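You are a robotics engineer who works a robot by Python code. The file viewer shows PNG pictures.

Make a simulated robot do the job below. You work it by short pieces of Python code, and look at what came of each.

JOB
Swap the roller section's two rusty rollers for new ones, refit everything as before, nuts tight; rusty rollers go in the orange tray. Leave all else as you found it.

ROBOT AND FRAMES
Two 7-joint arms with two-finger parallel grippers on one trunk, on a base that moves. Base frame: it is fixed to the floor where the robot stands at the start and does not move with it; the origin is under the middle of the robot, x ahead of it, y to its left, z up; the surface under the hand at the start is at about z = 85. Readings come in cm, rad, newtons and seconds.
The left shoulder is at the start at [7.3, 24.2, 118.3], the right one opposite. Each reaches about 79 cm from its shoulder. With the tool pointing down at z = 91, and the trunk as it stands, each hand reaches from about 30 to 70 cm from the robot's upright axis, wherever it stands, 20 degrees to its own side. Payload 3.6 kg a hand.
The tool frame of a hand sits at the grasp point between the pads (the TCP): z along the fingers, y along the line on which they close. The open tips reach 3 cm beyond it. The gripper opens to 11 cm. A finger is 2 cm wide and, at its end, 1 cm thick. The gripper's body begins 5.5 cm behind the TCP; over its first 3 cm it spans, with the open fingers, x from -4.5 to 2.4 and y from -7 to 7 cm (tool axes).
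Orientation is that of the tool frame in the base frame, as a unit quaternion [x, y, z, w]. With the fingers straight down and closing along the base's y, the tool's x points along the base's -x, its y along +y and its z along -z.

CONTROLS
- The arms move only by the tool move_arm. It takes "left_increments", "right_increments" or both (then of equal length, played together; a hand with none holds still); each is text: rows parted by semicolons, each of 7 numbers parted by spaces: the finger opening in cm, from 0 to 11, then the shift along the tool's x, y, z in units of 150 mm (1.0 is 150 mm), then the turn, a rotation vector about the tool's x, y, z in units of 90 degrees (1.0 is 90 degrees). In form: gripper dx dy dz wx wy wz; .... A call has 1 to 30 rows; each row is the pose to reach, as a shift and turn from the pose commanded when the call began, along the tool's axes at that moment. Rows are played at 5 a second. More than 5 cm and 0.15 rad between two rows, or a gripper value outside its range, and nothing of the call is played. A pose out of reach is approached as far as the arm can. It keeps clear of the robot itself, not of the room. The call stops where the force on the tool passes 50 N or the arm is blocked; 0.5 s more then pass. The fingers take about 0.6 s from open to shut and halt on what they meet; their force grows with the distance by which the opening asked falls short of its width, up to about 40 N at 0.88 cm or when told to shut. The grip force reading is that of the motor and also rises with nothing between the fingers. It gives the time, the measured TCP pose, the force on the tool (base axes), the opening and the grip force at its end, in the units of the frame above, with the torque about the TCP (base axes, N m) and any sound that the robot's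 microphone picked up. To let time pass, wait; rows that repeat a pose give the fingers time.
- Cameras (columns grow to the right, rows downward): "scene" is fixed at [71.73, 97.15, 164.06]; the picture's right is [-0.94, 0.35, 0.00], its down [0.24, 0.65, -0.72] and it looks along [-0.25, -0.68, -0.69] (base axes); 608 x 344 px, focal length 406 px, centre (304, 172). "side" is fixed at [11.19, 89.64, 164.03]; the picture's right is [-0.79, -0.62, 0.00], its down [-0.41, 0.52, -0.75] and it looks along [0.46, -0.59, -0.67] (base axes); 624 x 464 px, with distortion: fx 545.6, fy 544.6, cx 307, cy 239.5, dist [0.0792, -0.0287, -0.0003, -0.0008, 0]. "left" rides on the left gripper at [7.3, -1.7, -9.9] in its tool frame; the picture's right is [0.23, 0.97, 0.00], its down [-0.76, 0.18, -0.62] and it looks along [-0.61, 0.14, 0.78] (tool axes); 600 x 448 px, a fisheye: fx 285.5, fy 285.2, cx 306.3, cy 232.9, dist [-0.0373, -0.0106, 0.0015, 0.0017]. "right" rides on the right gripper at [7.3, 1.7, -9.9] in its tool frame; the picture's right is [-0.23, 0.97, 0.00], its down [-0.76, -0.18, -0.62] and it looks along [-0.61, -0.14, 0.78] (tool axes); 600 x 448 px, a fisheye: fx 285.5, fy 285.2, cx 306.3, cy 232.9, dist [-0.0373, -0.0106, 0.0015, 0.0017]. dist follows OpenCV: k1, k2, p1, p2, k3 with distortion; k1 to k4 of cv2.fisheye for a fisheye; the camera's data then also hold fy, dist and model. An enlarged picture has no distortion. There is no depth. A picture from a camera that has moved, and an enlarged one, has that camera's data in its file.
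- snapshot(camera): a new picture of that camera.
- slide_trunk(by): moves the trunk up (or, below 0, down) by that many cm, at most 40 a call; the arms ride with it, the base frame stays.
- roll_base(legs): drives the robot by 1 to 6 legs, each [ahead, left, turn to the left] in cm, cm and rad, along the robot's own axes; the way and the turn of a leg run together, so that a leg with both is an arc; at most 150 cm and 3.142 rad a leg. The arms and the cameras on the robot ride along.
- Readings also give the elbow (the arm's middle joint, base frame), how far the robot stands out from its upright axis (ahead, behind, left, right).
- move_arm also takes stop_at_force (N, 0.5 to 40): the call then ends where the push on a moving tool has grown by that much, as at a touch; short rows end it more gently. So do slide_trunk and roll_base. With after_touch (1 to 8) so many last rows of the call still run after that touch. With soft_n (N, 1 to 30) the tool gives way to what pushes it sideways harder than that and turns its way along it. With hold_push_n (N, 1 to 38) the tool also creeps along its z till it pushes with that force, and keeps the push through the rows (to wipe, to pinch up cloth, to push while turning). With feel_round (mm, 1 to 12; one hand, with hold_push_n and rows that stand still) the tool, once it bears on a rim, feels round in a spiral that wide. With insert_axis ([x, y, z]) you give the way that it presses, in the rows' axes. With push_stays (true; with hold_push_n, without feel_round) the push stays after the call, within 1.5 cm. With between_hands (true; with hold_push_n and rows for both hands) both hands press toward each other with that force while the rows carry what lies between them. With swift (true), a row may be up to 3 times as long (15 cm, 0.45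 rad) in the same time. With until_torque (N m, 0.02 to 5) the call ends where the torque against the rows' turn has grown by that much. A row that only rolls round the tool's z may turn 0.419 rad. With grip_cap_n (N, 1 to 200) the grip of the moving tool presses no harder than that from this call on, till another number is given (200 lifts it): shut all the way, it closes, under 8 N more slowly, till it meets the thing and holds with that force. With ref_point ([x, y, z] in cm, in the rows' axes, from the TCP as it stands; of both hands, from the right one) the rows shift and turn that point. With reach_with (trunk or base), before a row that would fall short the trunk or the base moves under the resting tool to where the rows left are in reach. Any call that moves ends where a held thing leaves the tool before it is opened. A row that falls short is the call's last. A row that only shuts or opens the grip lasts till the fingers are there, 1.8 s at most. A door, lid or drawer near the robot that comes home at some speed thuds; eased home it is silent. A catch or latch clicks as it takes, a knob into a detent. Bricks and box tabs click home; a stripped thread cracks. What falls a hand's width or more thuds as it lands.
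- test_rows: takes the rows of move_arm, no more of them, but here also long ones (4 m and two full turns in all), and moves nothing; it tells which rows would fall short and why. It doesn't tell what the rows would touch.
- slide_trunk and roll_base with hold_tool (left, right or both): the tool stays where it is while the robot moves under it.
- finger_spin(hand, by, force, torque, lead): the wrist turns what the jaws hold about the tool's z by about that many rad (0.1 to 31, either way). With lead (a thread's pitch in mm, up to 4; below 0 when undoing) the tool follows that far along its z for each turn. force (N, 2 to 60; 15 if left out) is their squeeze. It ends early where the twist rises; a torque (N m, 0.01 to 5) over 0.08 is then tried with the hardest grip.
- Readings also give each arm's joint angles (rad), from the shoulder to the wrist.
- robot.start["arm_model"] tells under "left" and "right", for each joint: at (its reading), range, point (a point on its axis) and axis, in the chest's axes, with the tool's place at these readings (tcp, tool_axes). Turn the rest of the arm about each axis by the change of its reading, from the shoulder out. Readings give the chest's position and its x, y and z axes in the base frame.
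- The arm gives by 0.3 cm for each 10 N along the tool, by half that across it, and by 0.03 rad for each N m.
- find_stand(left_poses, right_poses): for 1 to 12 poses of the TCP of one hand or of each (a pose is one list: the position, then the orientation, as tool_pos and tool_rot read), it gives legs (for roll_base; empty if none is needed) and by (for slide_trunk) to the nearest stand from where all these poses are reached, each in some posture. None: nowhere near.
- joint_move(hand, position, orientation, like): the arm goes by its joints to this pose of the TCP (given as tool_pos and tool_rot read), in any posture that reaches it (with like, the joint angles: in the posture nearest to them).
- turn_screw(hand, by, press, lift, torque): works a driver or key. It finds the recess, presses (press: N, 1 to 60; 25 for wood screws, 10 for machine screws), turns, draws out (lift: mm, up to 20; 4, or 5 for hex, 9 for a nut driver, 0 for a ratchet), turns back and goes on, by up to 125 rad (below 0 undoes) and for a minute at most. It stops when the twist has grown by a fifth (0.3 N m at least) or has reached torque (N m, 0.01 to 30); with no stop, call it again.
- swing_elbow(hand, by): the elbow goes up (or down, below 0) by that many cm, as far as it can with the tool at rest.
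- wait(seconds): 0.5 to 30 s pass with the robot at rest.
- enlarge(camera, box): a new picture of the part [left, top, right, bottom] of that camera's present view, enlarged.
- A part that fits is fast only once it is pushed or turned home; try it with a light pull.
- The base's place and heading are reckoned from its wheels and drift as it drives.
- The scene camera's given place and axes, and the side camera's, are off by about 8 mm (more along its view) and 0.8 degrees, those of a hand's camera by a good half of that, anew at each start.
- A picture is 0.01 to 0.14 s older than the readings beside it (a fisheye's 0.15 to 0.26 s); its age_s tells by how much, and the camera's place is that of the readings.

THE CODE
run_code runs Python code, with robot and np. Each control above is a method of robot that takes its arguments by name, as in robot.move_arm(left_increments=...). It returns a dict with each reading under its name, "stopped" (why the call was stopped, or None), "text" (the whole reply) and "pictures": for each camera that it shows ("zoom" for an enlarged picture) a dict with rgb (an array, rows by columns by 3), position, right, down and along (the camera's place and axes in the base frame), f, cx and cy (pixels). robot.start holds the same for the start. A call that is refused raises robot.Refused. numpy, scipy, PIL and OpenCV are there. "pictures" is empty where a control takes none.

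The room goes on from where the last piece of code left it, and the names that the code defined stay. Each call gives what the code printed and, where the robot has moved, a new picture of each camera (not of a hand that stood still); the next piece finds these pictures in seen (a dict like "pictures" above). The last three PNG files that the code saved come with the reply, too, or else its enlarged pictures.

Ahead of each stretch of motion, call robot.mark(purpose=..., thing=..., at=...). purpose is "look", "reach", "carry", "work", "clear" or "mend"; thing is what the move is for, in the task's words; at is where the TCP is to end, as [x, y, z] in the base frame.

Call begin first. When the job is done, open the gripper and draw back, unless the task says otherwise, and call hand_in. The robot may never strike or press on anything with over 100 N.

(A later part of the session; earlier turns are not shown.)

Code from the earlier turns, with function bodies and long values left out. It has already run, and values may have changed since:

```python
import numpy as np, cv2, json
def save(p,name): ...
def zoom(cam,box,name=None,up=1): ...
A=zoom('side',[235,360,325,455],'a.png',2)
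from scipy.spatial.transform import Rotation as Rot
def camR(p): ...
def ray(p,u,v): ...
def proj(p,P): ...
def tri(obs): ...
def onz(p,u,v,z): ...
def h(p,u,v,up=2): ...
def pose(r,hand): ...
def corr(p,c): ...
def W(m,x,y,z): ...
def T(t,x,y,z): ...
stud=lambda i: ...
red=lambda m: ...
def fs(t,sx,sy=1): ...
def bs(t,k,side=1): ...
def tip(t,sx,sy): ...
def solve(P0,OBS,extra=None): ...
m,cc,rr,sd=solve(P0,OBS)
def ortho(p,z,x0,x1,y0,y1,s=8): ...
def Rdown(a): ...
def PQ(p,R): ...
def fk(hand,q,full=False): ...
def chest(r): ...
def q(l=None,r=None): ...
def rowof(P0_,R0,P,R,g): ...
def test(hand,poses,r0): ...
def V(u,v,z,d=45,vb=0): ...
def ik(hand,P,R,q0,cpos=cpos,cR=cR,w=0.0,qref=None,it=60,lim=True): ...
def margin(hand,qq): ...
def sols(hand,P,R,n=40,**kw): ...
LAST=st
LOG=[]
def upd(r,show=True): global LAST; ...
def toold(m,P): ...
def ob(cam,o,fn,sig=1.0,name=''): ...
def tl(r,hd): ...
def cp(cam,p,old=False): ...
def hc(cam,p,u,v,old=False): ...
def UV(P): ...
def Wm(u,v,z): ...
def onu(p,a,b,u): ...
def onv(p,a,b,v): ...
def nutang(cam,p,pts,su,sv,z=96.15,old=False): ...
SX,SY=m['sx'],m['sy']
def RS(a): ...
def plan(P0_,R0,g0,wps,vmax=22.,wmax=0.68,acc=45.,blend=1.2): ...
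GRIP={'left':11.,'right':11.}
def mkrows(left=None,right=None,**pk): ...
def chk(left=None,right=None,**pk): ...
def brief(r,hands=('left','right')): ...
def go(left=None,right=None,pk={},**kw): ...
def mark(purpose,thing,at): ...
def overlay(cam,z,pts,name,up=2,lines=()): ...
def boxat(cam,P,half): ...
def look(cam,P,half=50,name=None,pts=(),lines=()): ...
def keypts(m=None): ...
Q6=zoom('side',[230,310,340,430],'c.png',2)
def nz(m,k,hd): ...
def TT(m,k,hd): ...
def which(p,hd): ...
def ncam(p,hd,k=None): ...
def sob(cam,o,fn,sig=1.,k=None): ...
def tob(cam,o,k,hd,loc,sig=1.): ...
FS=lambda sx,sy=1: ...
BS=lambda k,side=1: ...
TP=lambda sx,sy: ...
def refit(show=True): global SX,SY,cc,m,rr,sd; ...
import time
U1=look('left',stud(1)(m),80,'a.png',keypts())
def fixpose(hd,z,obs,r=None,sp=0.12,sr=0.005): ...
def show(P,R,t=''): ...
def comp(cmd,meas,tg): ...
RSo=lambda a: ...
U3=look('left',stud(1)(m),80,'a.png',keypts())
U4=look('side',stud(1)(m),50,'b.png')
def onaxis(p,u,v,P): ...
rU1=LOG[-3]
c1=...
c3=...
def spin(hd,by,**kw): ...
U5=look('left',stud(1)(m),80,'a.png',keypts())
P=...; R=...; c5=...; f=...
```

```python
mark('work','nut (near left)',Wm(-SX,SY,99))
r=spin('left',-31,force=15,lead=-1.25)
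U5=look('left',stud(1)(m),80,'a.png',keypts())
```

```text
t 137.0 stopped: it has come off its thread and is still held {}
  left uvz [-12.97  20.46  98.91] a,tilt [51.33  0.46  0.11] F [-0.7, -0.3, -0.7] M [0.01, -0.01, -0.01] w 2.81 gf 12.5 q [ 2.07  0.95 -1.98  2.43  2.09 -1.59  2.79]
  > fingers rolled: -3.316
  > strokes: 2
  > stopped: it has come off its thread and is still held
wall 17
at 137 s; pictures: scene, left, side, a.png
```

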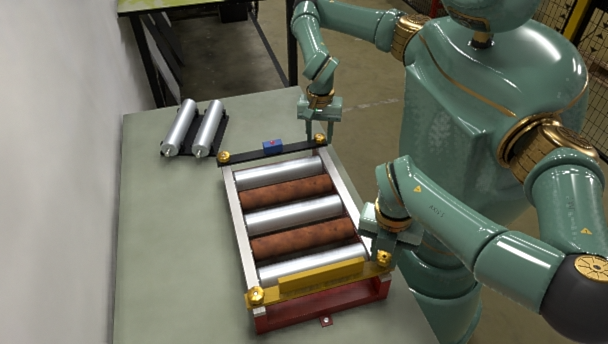

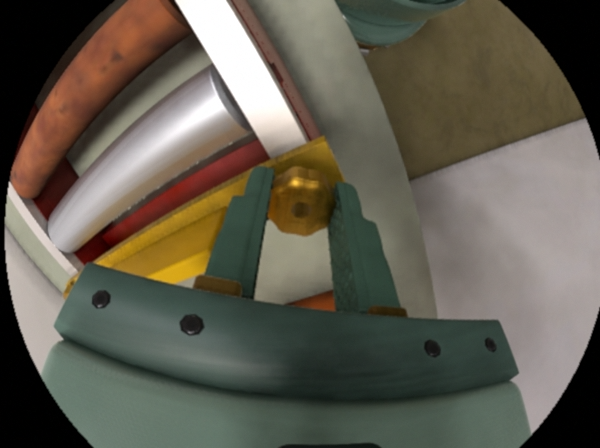

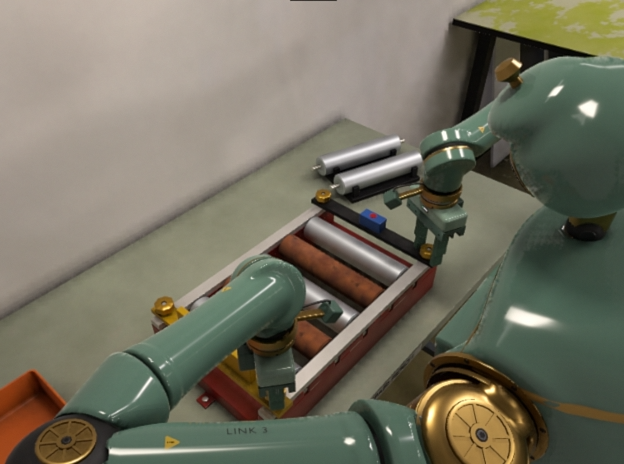

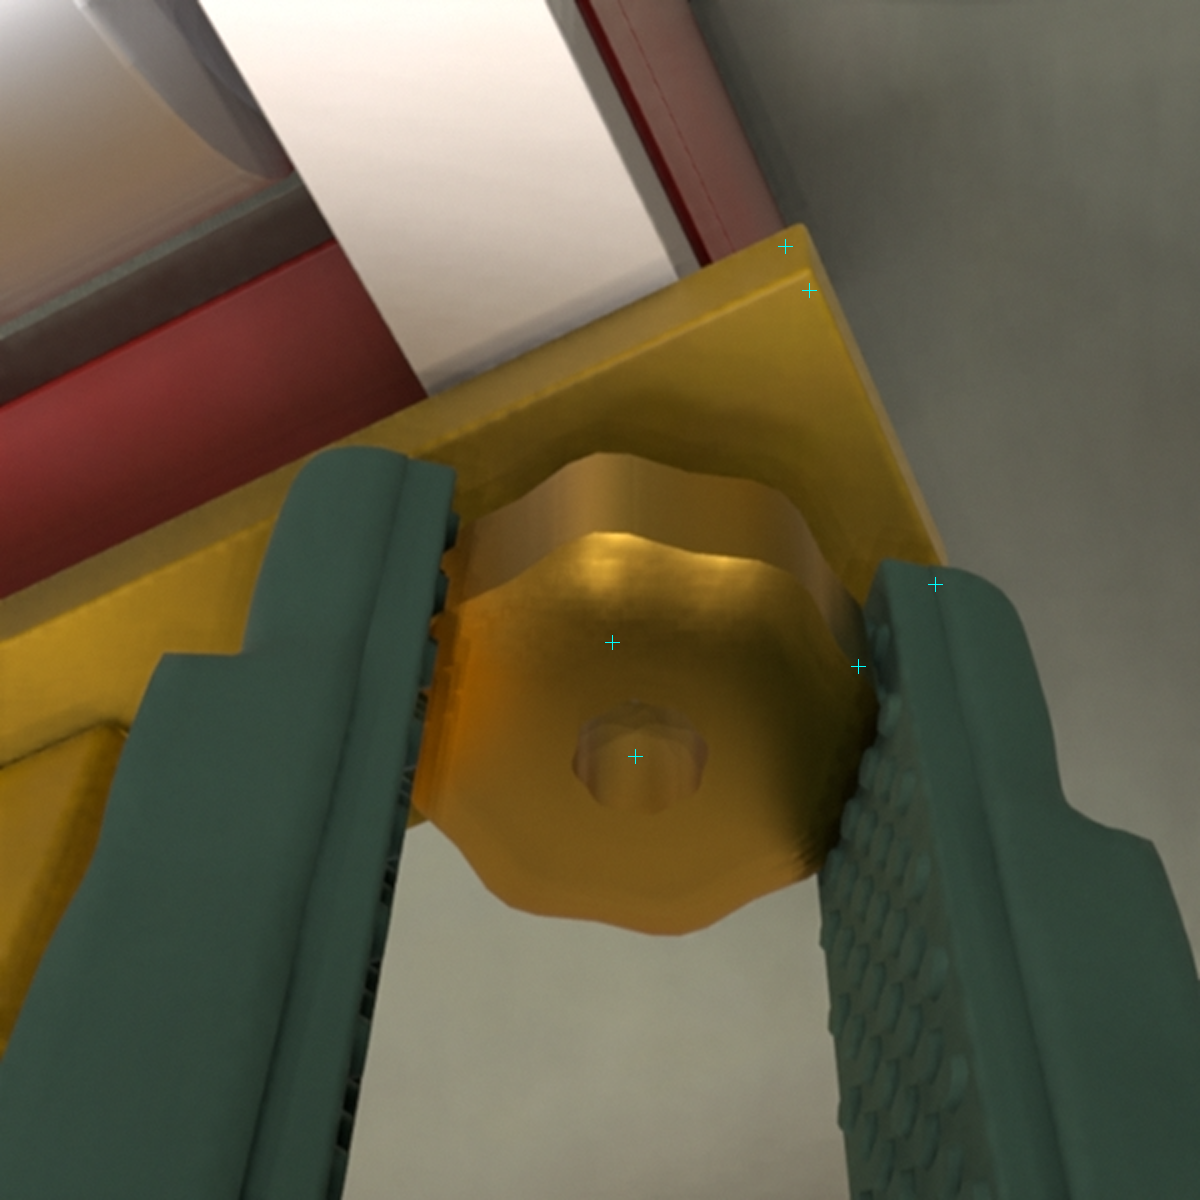

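```python
GRIP['left']=2.4
mark('work','nut (near right)',Wm(-SX,-SY,98.7))
r=spin('right',-31,force=15,torque=1.5,lead=-1.25)
U5=look('right',stud(4)(m),80,'a.png',keypts())
```

```text
t 200.6 stopped: None {}
  right uvz [-13.01 -20.61  98.05] a,tilt [35.95  0.44 -0.21] F [0.1, -0.3, 0.3] M [-0.02, 0.0, 0.0] w 4.42 gf 0.1 q [ 1.91  0.97 -1.83  2.44 -2.1   1.72 -2.83]
  > fingers rolled: -15.184
  > strokes: 6
wall 97
at 201 s; pictures: scene, right, side, a.png
```

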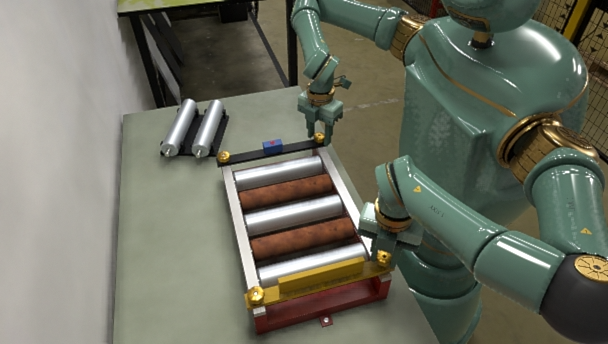

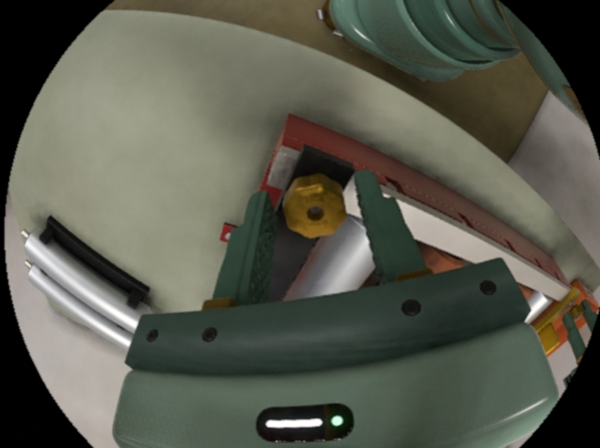

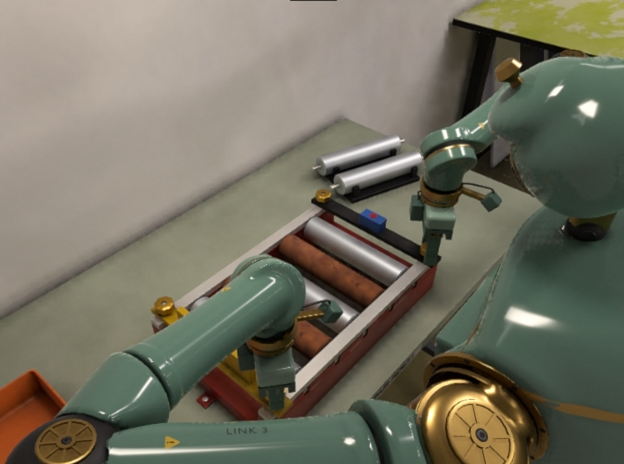

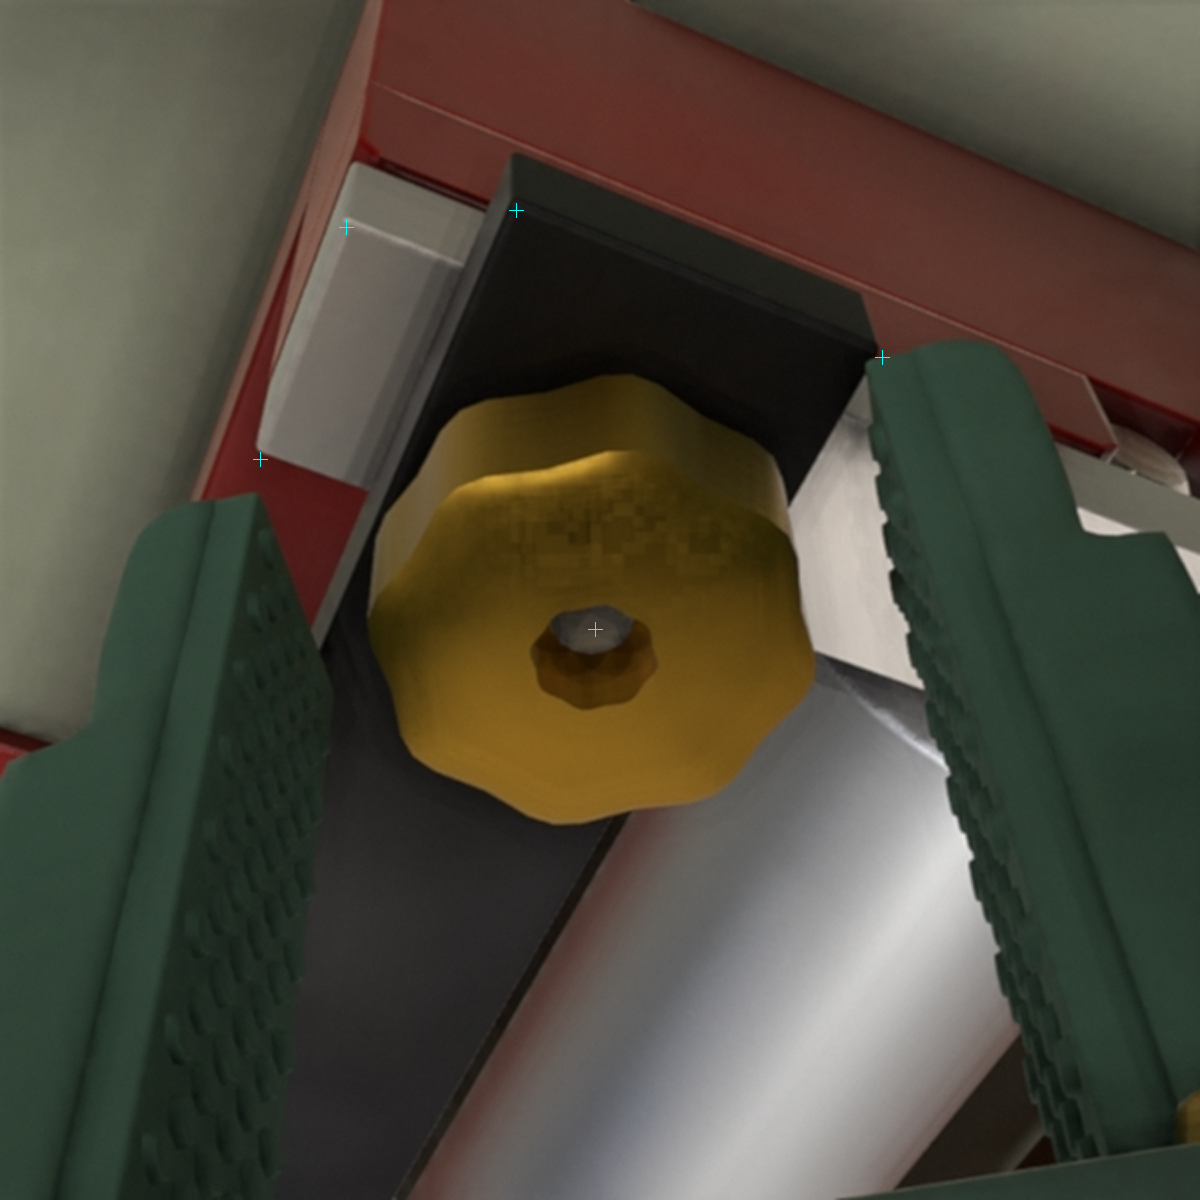

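```python
r=spin('right',-31,force=15,lead=-1.25)
U7=look('right',stud(4)(m),80,'a.png',keypts())
U8=look('left',stud(1)(m),80,'b.png',keypts())
brief(LAST)
```

```text
t 258.3 stopped: it has come off its thread and is still held {}
  right uvz [-12.94 -20.44  98.96] a,tilt [25.92  0.11  0.03] F [0.5, 0.0, -0.2] M [-0.02, -0.04, 0.0] w 2.83 gf 12.1 q [ 1.88  0.98 -1.76  2.44 -2.1   1.76 -2.68]
  > fingers rolled: -12.392
  > strokes: 5
  > stopped: it has come off its thread and is still held
wall 87
t 258.3 stopped: it has come off its thread and is still held {}
  left uvz [-12.96  20.47  98.89] a,tilt [51.33  0.46  0.11] F [0.5, 0.7, -1.2] M [0.01, 0.0, 0.02] w 2.81 gf 37.7 q [ 2.07  0.95 -1.98  2.43  2.09 -1.59  2.79]
  right uvz [-12.94 -20.44  98.96] a,tilt [25.92  0.11  0.03] F [0.5, 0.0, -0.2] M [-0.02, -0.04, 0.0] w 2.83 gf 12.1 q [ 1.88  0.98 -1.76  2.44 -2.1   1.76 -2.68]
  > fingers rolled: -12.392
  > strokes: 5
  > stopped: it has come off its thread and is still held
at 258 s; pictures: scene, right, side, a.png, b.png
```

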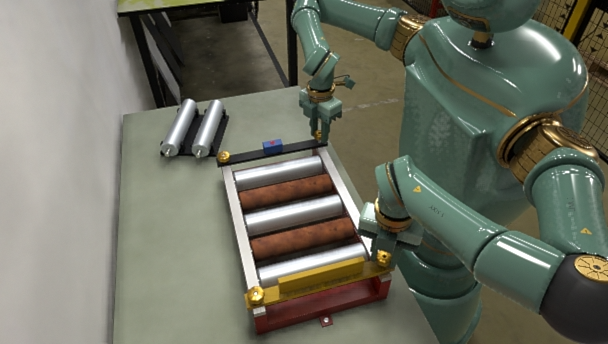

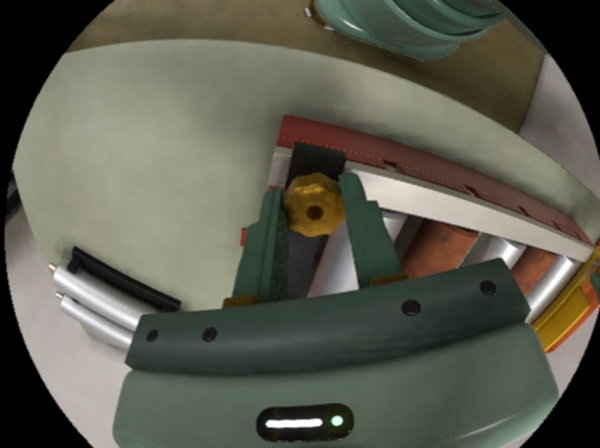

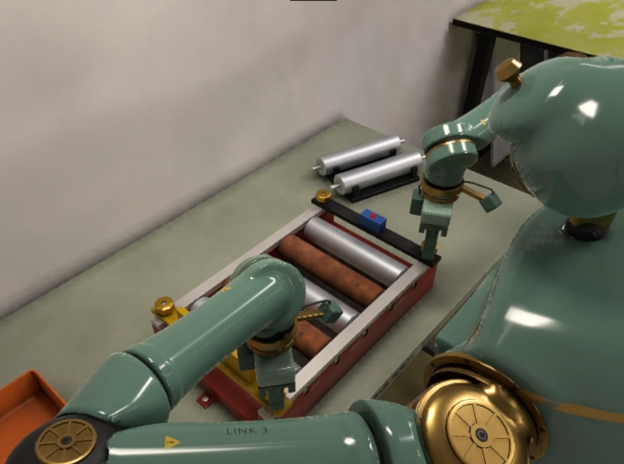

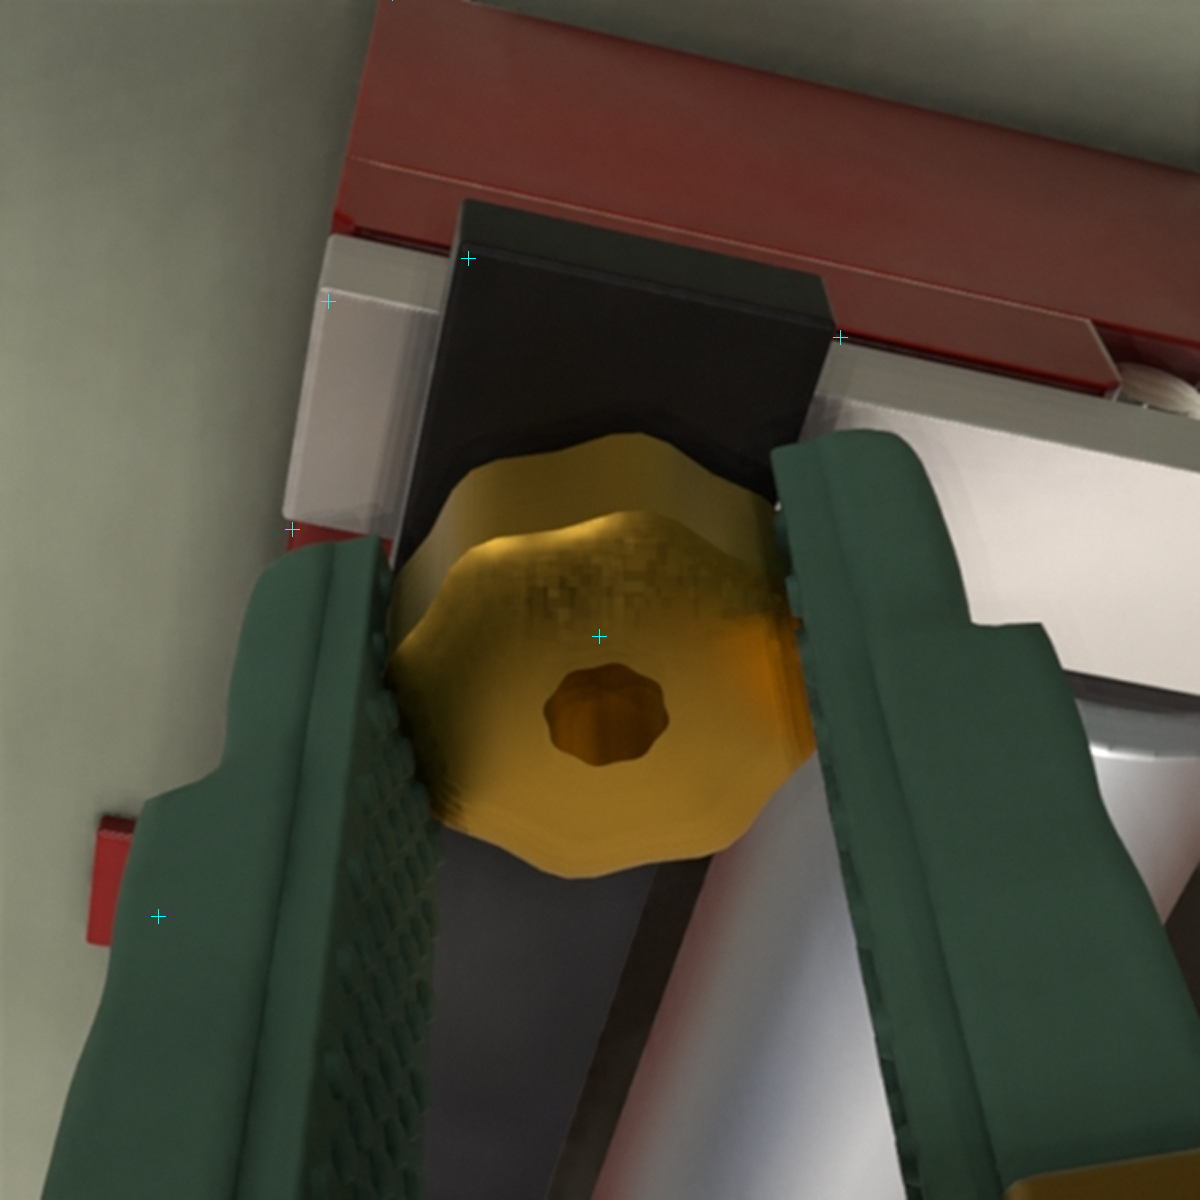

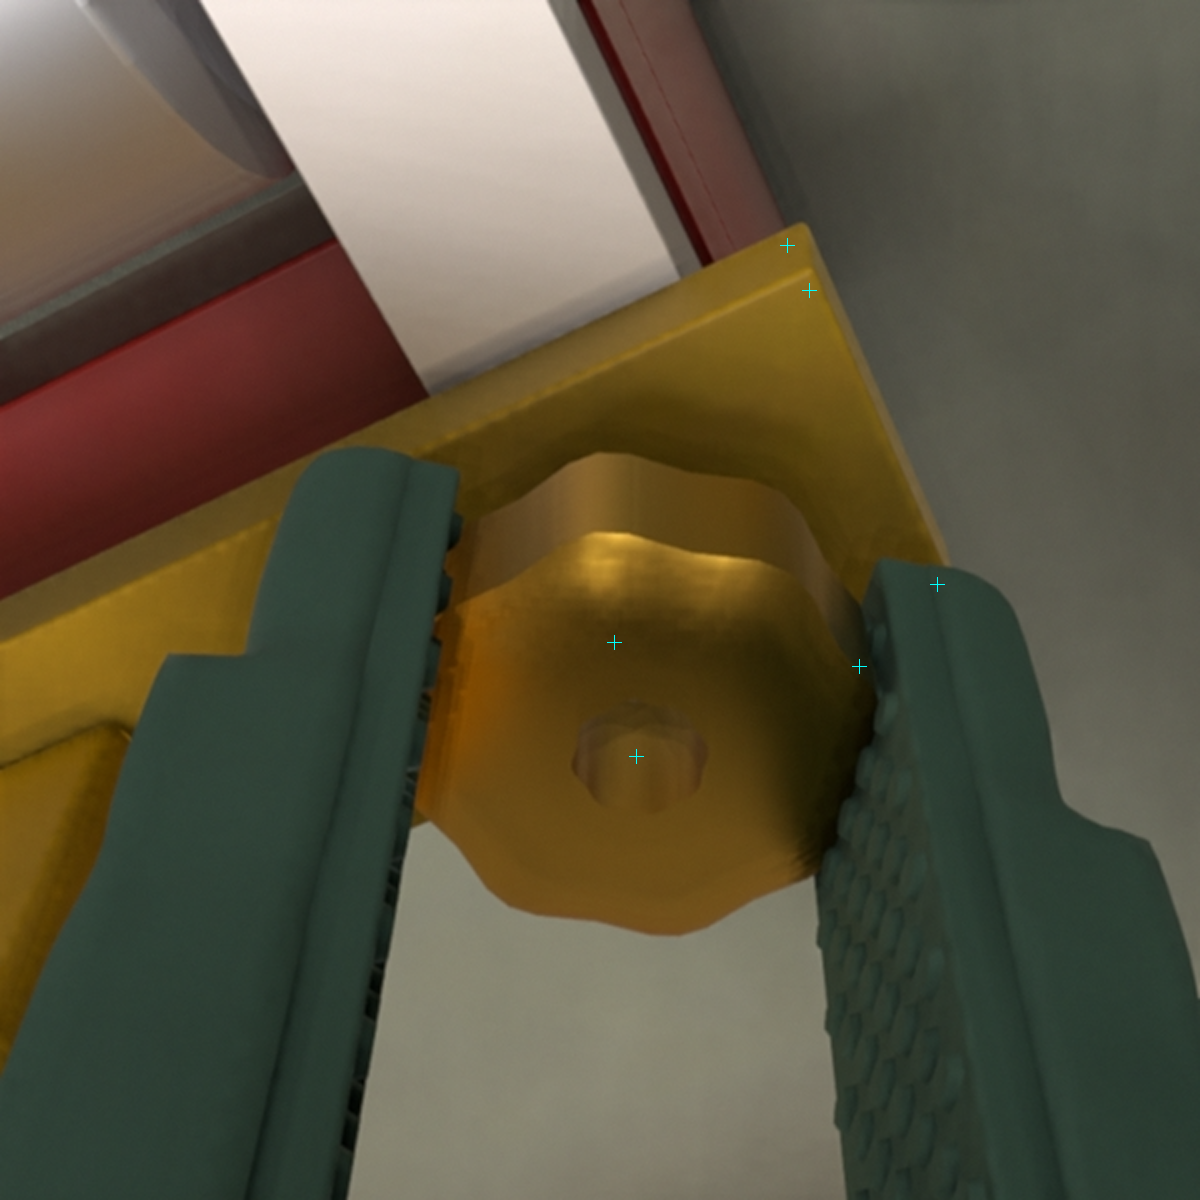

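```python
GRIP['right']=2.4
def nut_in_tool(hd,z,u,v,r=None):
    r=r or LAST; P,R=pose(r,hd); o,d=ray(*hc(hd,z,u,v)); o=R.T@(o-P); d=R.T@d
    t=-(o[:2]@d[:2])/(d[:2]@d[:2]); return o+t*d
print('left nut top on tool axis',nut_in_tool('left',U8,640,757))
print('right nut top on tool axis',nut_in_tool('right',U7,606,714))
P,R,c,f=fixpose('left',U8,[((808,268),Wm(-m['bx'],SY-m['bw'],m['zy'])),((803,222),Wm(-m['bx'],SY-m['bw'],m['zst'])),((430,394),Wm(-SX+m['stw'],SY-m['bw'],m['zst'])),((680,280),Wm(-SX-m['stw'],SY-m['bw'],m['zst']))]); show(P,R); print(f,onaxis(*h(c,640,757),stud(1)(m)))
P,R,c,f=fixpose('right',U7,[((463,245),Wm(-m['bx'],-SY-m['bw'],m['zy'])),((835,324),Wm(-m['bx'],-SY+m['bw'],m['zy'])),((322,287),Wm(-SX-m['stw'],-m['sty'],m['zst'])),((283,518),Wm(-SX+m['stw'],-m['sty'],m['zst']))]); show(P,R); print(f,onaxis(*h(c,606,714),stud(4)(m)))
def ang(hd,r=None): return Rot.from_matrix(pose(r or LAST,hd)[1]@RS(0).T).as_euler('ZYX',degrees=True)[0]
def up(hd,dz): return pose(LAST,hd)[0]+[0,0,dz]
wl=[dict(p=up('left',3.2),v=6),dict(p=Wm(-14.5,30,101),R=RS(10)),dict(p=Wm(-15.3,30,91),R=RS(0)),dict(p=Wm(-15.3,30,88.4),v=5)]
wr=[dict(p=up('right',3.2),v=6),dict(p=Wm(-12.5,-30,101),R=RS(0)),dict(p=Wm(-12,-43,91.5),R=RS(-45)),dict(p=Wm(-12,-43,88.4),v=5)]
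r=chk(wl,wr,blend=.7)
```

```text
left nut top on tool axis [0.03 0.14 1.11]
right nut top on tool axis [ 0.01 -0.05  1.6 ]
 [-12.89  20.3   98.81] [51.46  0.48 -0.01]
[ 0.11  0.04 -0.75 -0.19  0.33  0.55  0.11 -0.61] (np.float64(97.43742227705587), np.float64(0.05226101410958793))
 [-12.86 -20.37  98.98] [26.01  0.05  0.08]
[-0.45 -0.33  0.08  0.22 -0.16  0.43  0.69 -0.17] (np.float64(97.48241929977607), np.float64(0.061756746143311655))
17 rows: every row is in reach
at 258 s; pictures: scene, side
```

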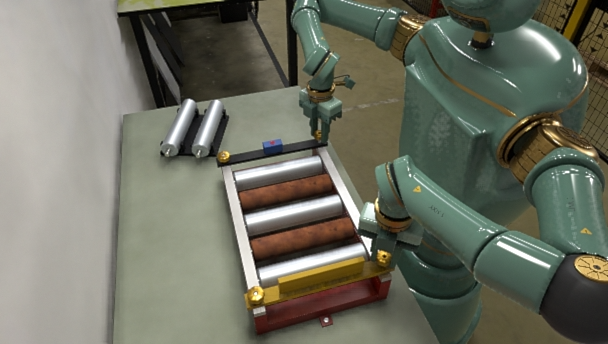

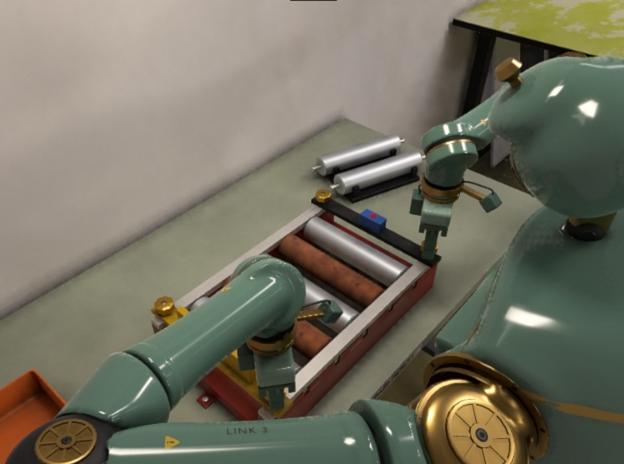

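```python
wl[-1]['p']=Wm(-15.3,30,88.27); wr[-1]['p']=Wm(-12,-43,88.33)
mark('carry','nuts (near pair)',wl[-1]['p'])
r=go(wl,wr,pk=dict(blend=.7))
rA=LAST
V1=look('left',T(pose(LAST,'left'),0,0,2),80,'a.png')
V2=look('right',T(pose(LAST,'right'),0,0,2),80,'b.png')
V3=look('side',stud(4)(m),45,'c.png',keypts())
```

```text
17 rows
t 262.3 stopped: None {}
  left uvz [-15.19  29.84  88.31] a,tilt [-0.   -0.    0.11] F [-0.3, -0.1, -0.2] M [0.0, 0.01, 0.01] w 2.84 gf 17.4 q [ 1.69  1.31 -2.01  2.41  1.64 -1.51  1.59]
  right uvz [-12.1  -42.96  88.33] a,tilt [-44.84   0.15   0.07] F [-0.6, 1.0, -0.4] M [0.0, 0.01, 0.0] w 2.8 gf 18.8 q [ 1.66  1.58 -1.91  2.12 -2.21  1.47 -2.2 ]
  > left joints allow a turn about the tool's z of: [4.538, -1.396]
  > right joints allow a turn about the tool's z of: [5.061, -0.698]
at 262 s; pictures: scene, right, left, side, a.png, b.png, c.png
```

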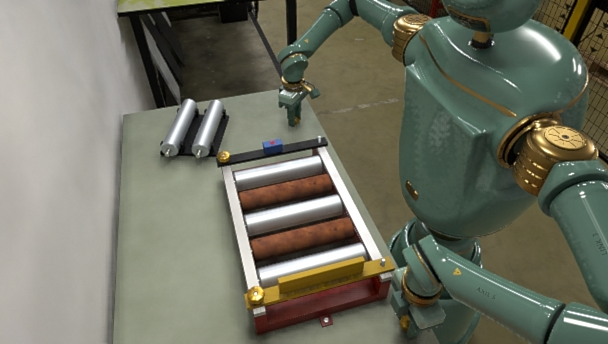

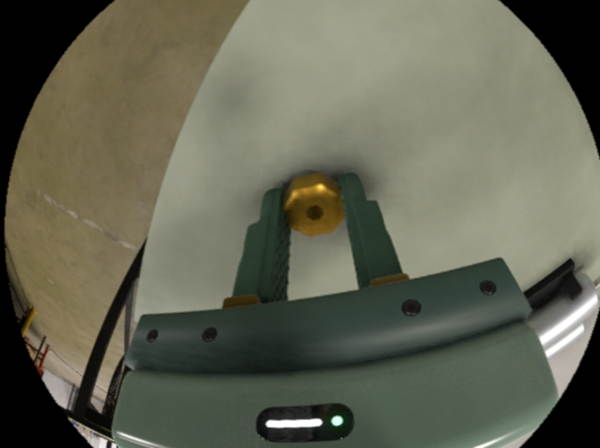

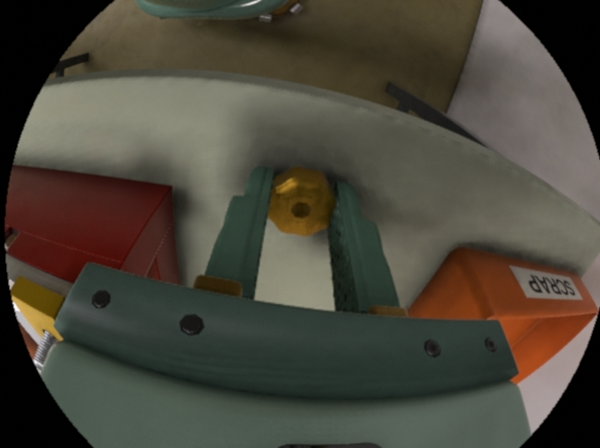

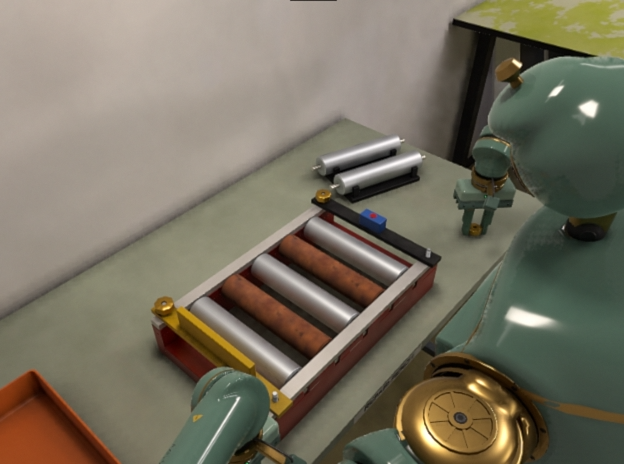

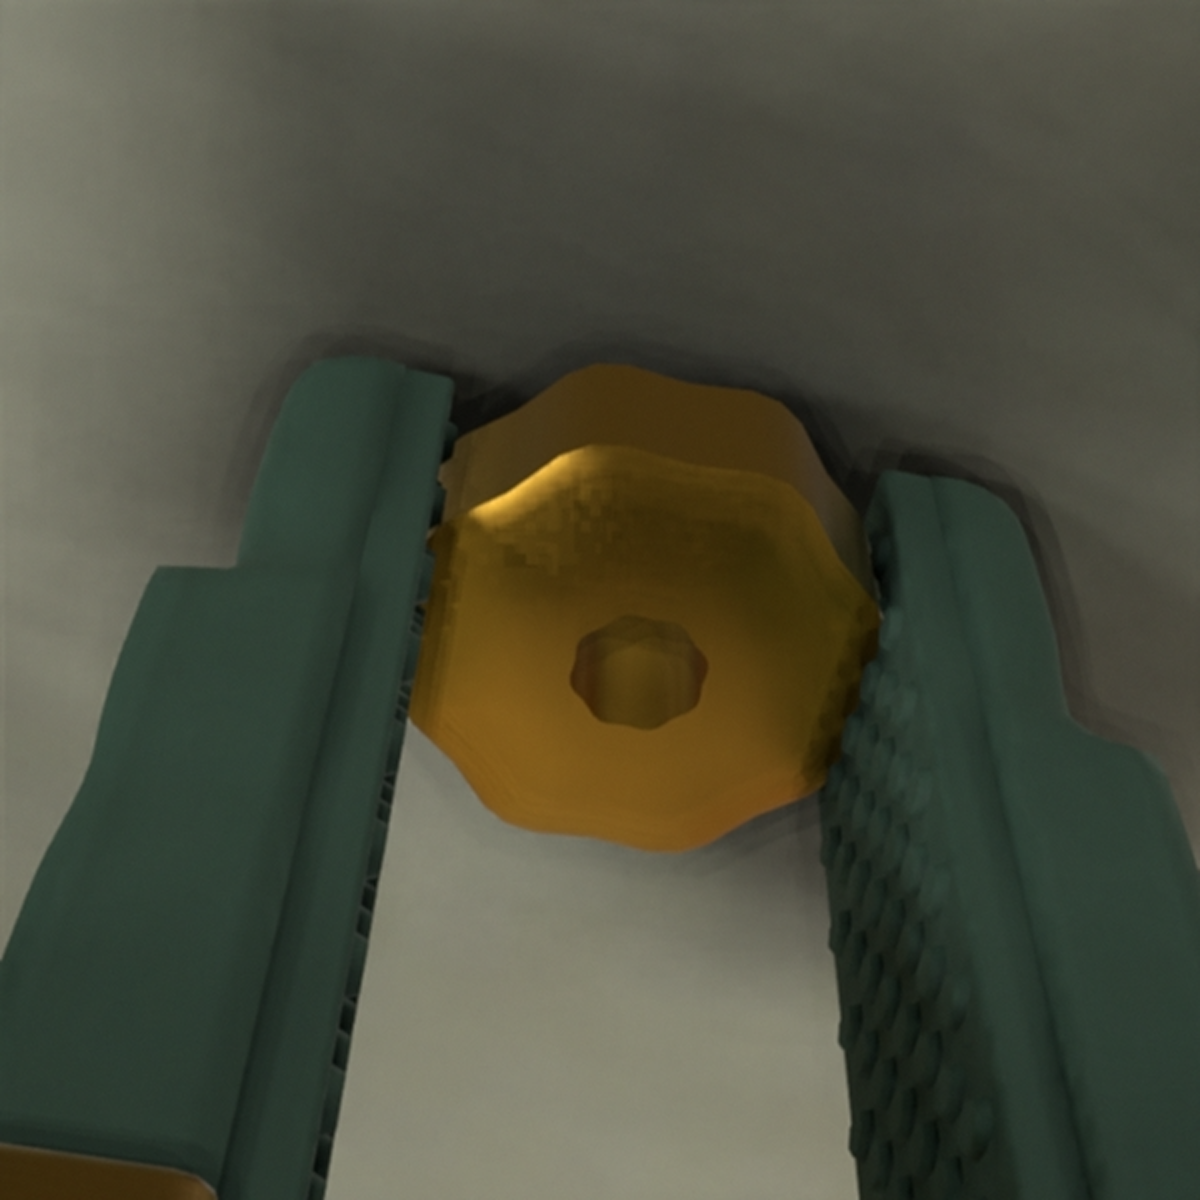

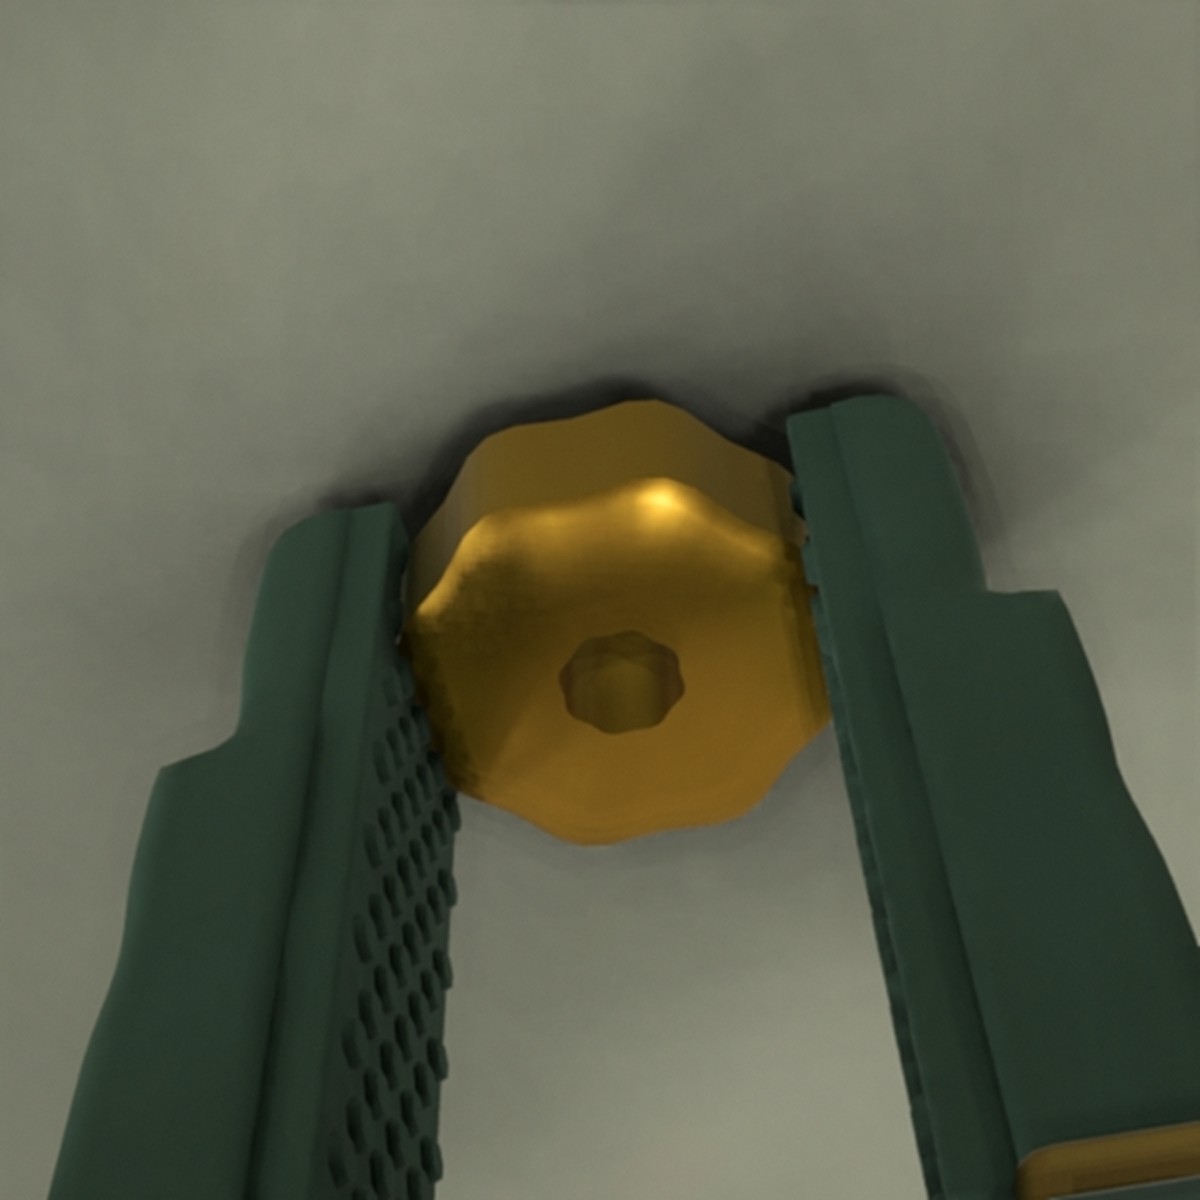

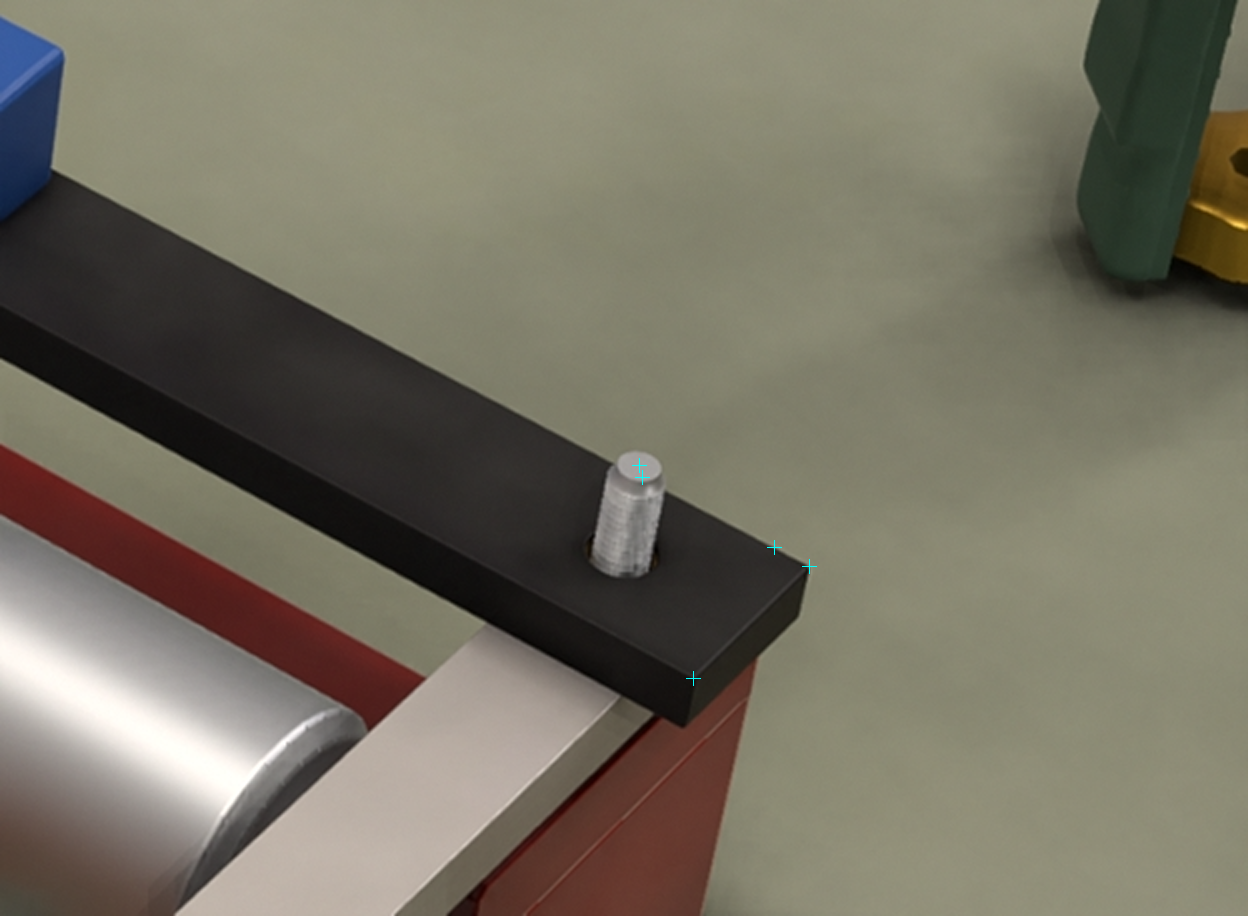

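```python
mark('clear','nuts (near pair)',pose(LAST,'left')[0])
r=go([dict(g=4.4)],[dict(g=4.4)])
V4=look('left',T(pose(LAST,'left'),0,0,2),80,'a.png')
V5=look('right',T(pose(LAST,'right'),0,0,2),80,'b.png')
V6=look('side',pose(LAST,'right')[0]-[0,0,2],40,'c.png')
rB=LAST
```

```text
1 rows
t 262.8 stopped: None {}
  left uvz [-15.14  29.84  88.34] a,tilt [-0.  0.  0.] F [-0.5, 0.9, -0.2] M [0.0, -0.02, 0.0] w 4.42 gf 0.0 q [ 1.69  1.31 -2.01  2.41  1.65 -1.51  1.59]
  right uvz [-12.13 -42.99  88.36] a,tilt [-45.35   0.15   0.07] F [0.2, 0.4, 0.3] M [-0.03, -0.01, -0.02] w 4.43 gf 0.1 q [ 1.66  1.58 -1.91  2.12 -2.2   1.47 -2.19]
  > left joints allow a turn about the tool's z of: [4.538, -1.396]
  > right joints allow a turn about the tool's z of: [5.061, -0.698]
at 263 s; pictures: scene, right, left, side, a.png, b.png, c.png
```

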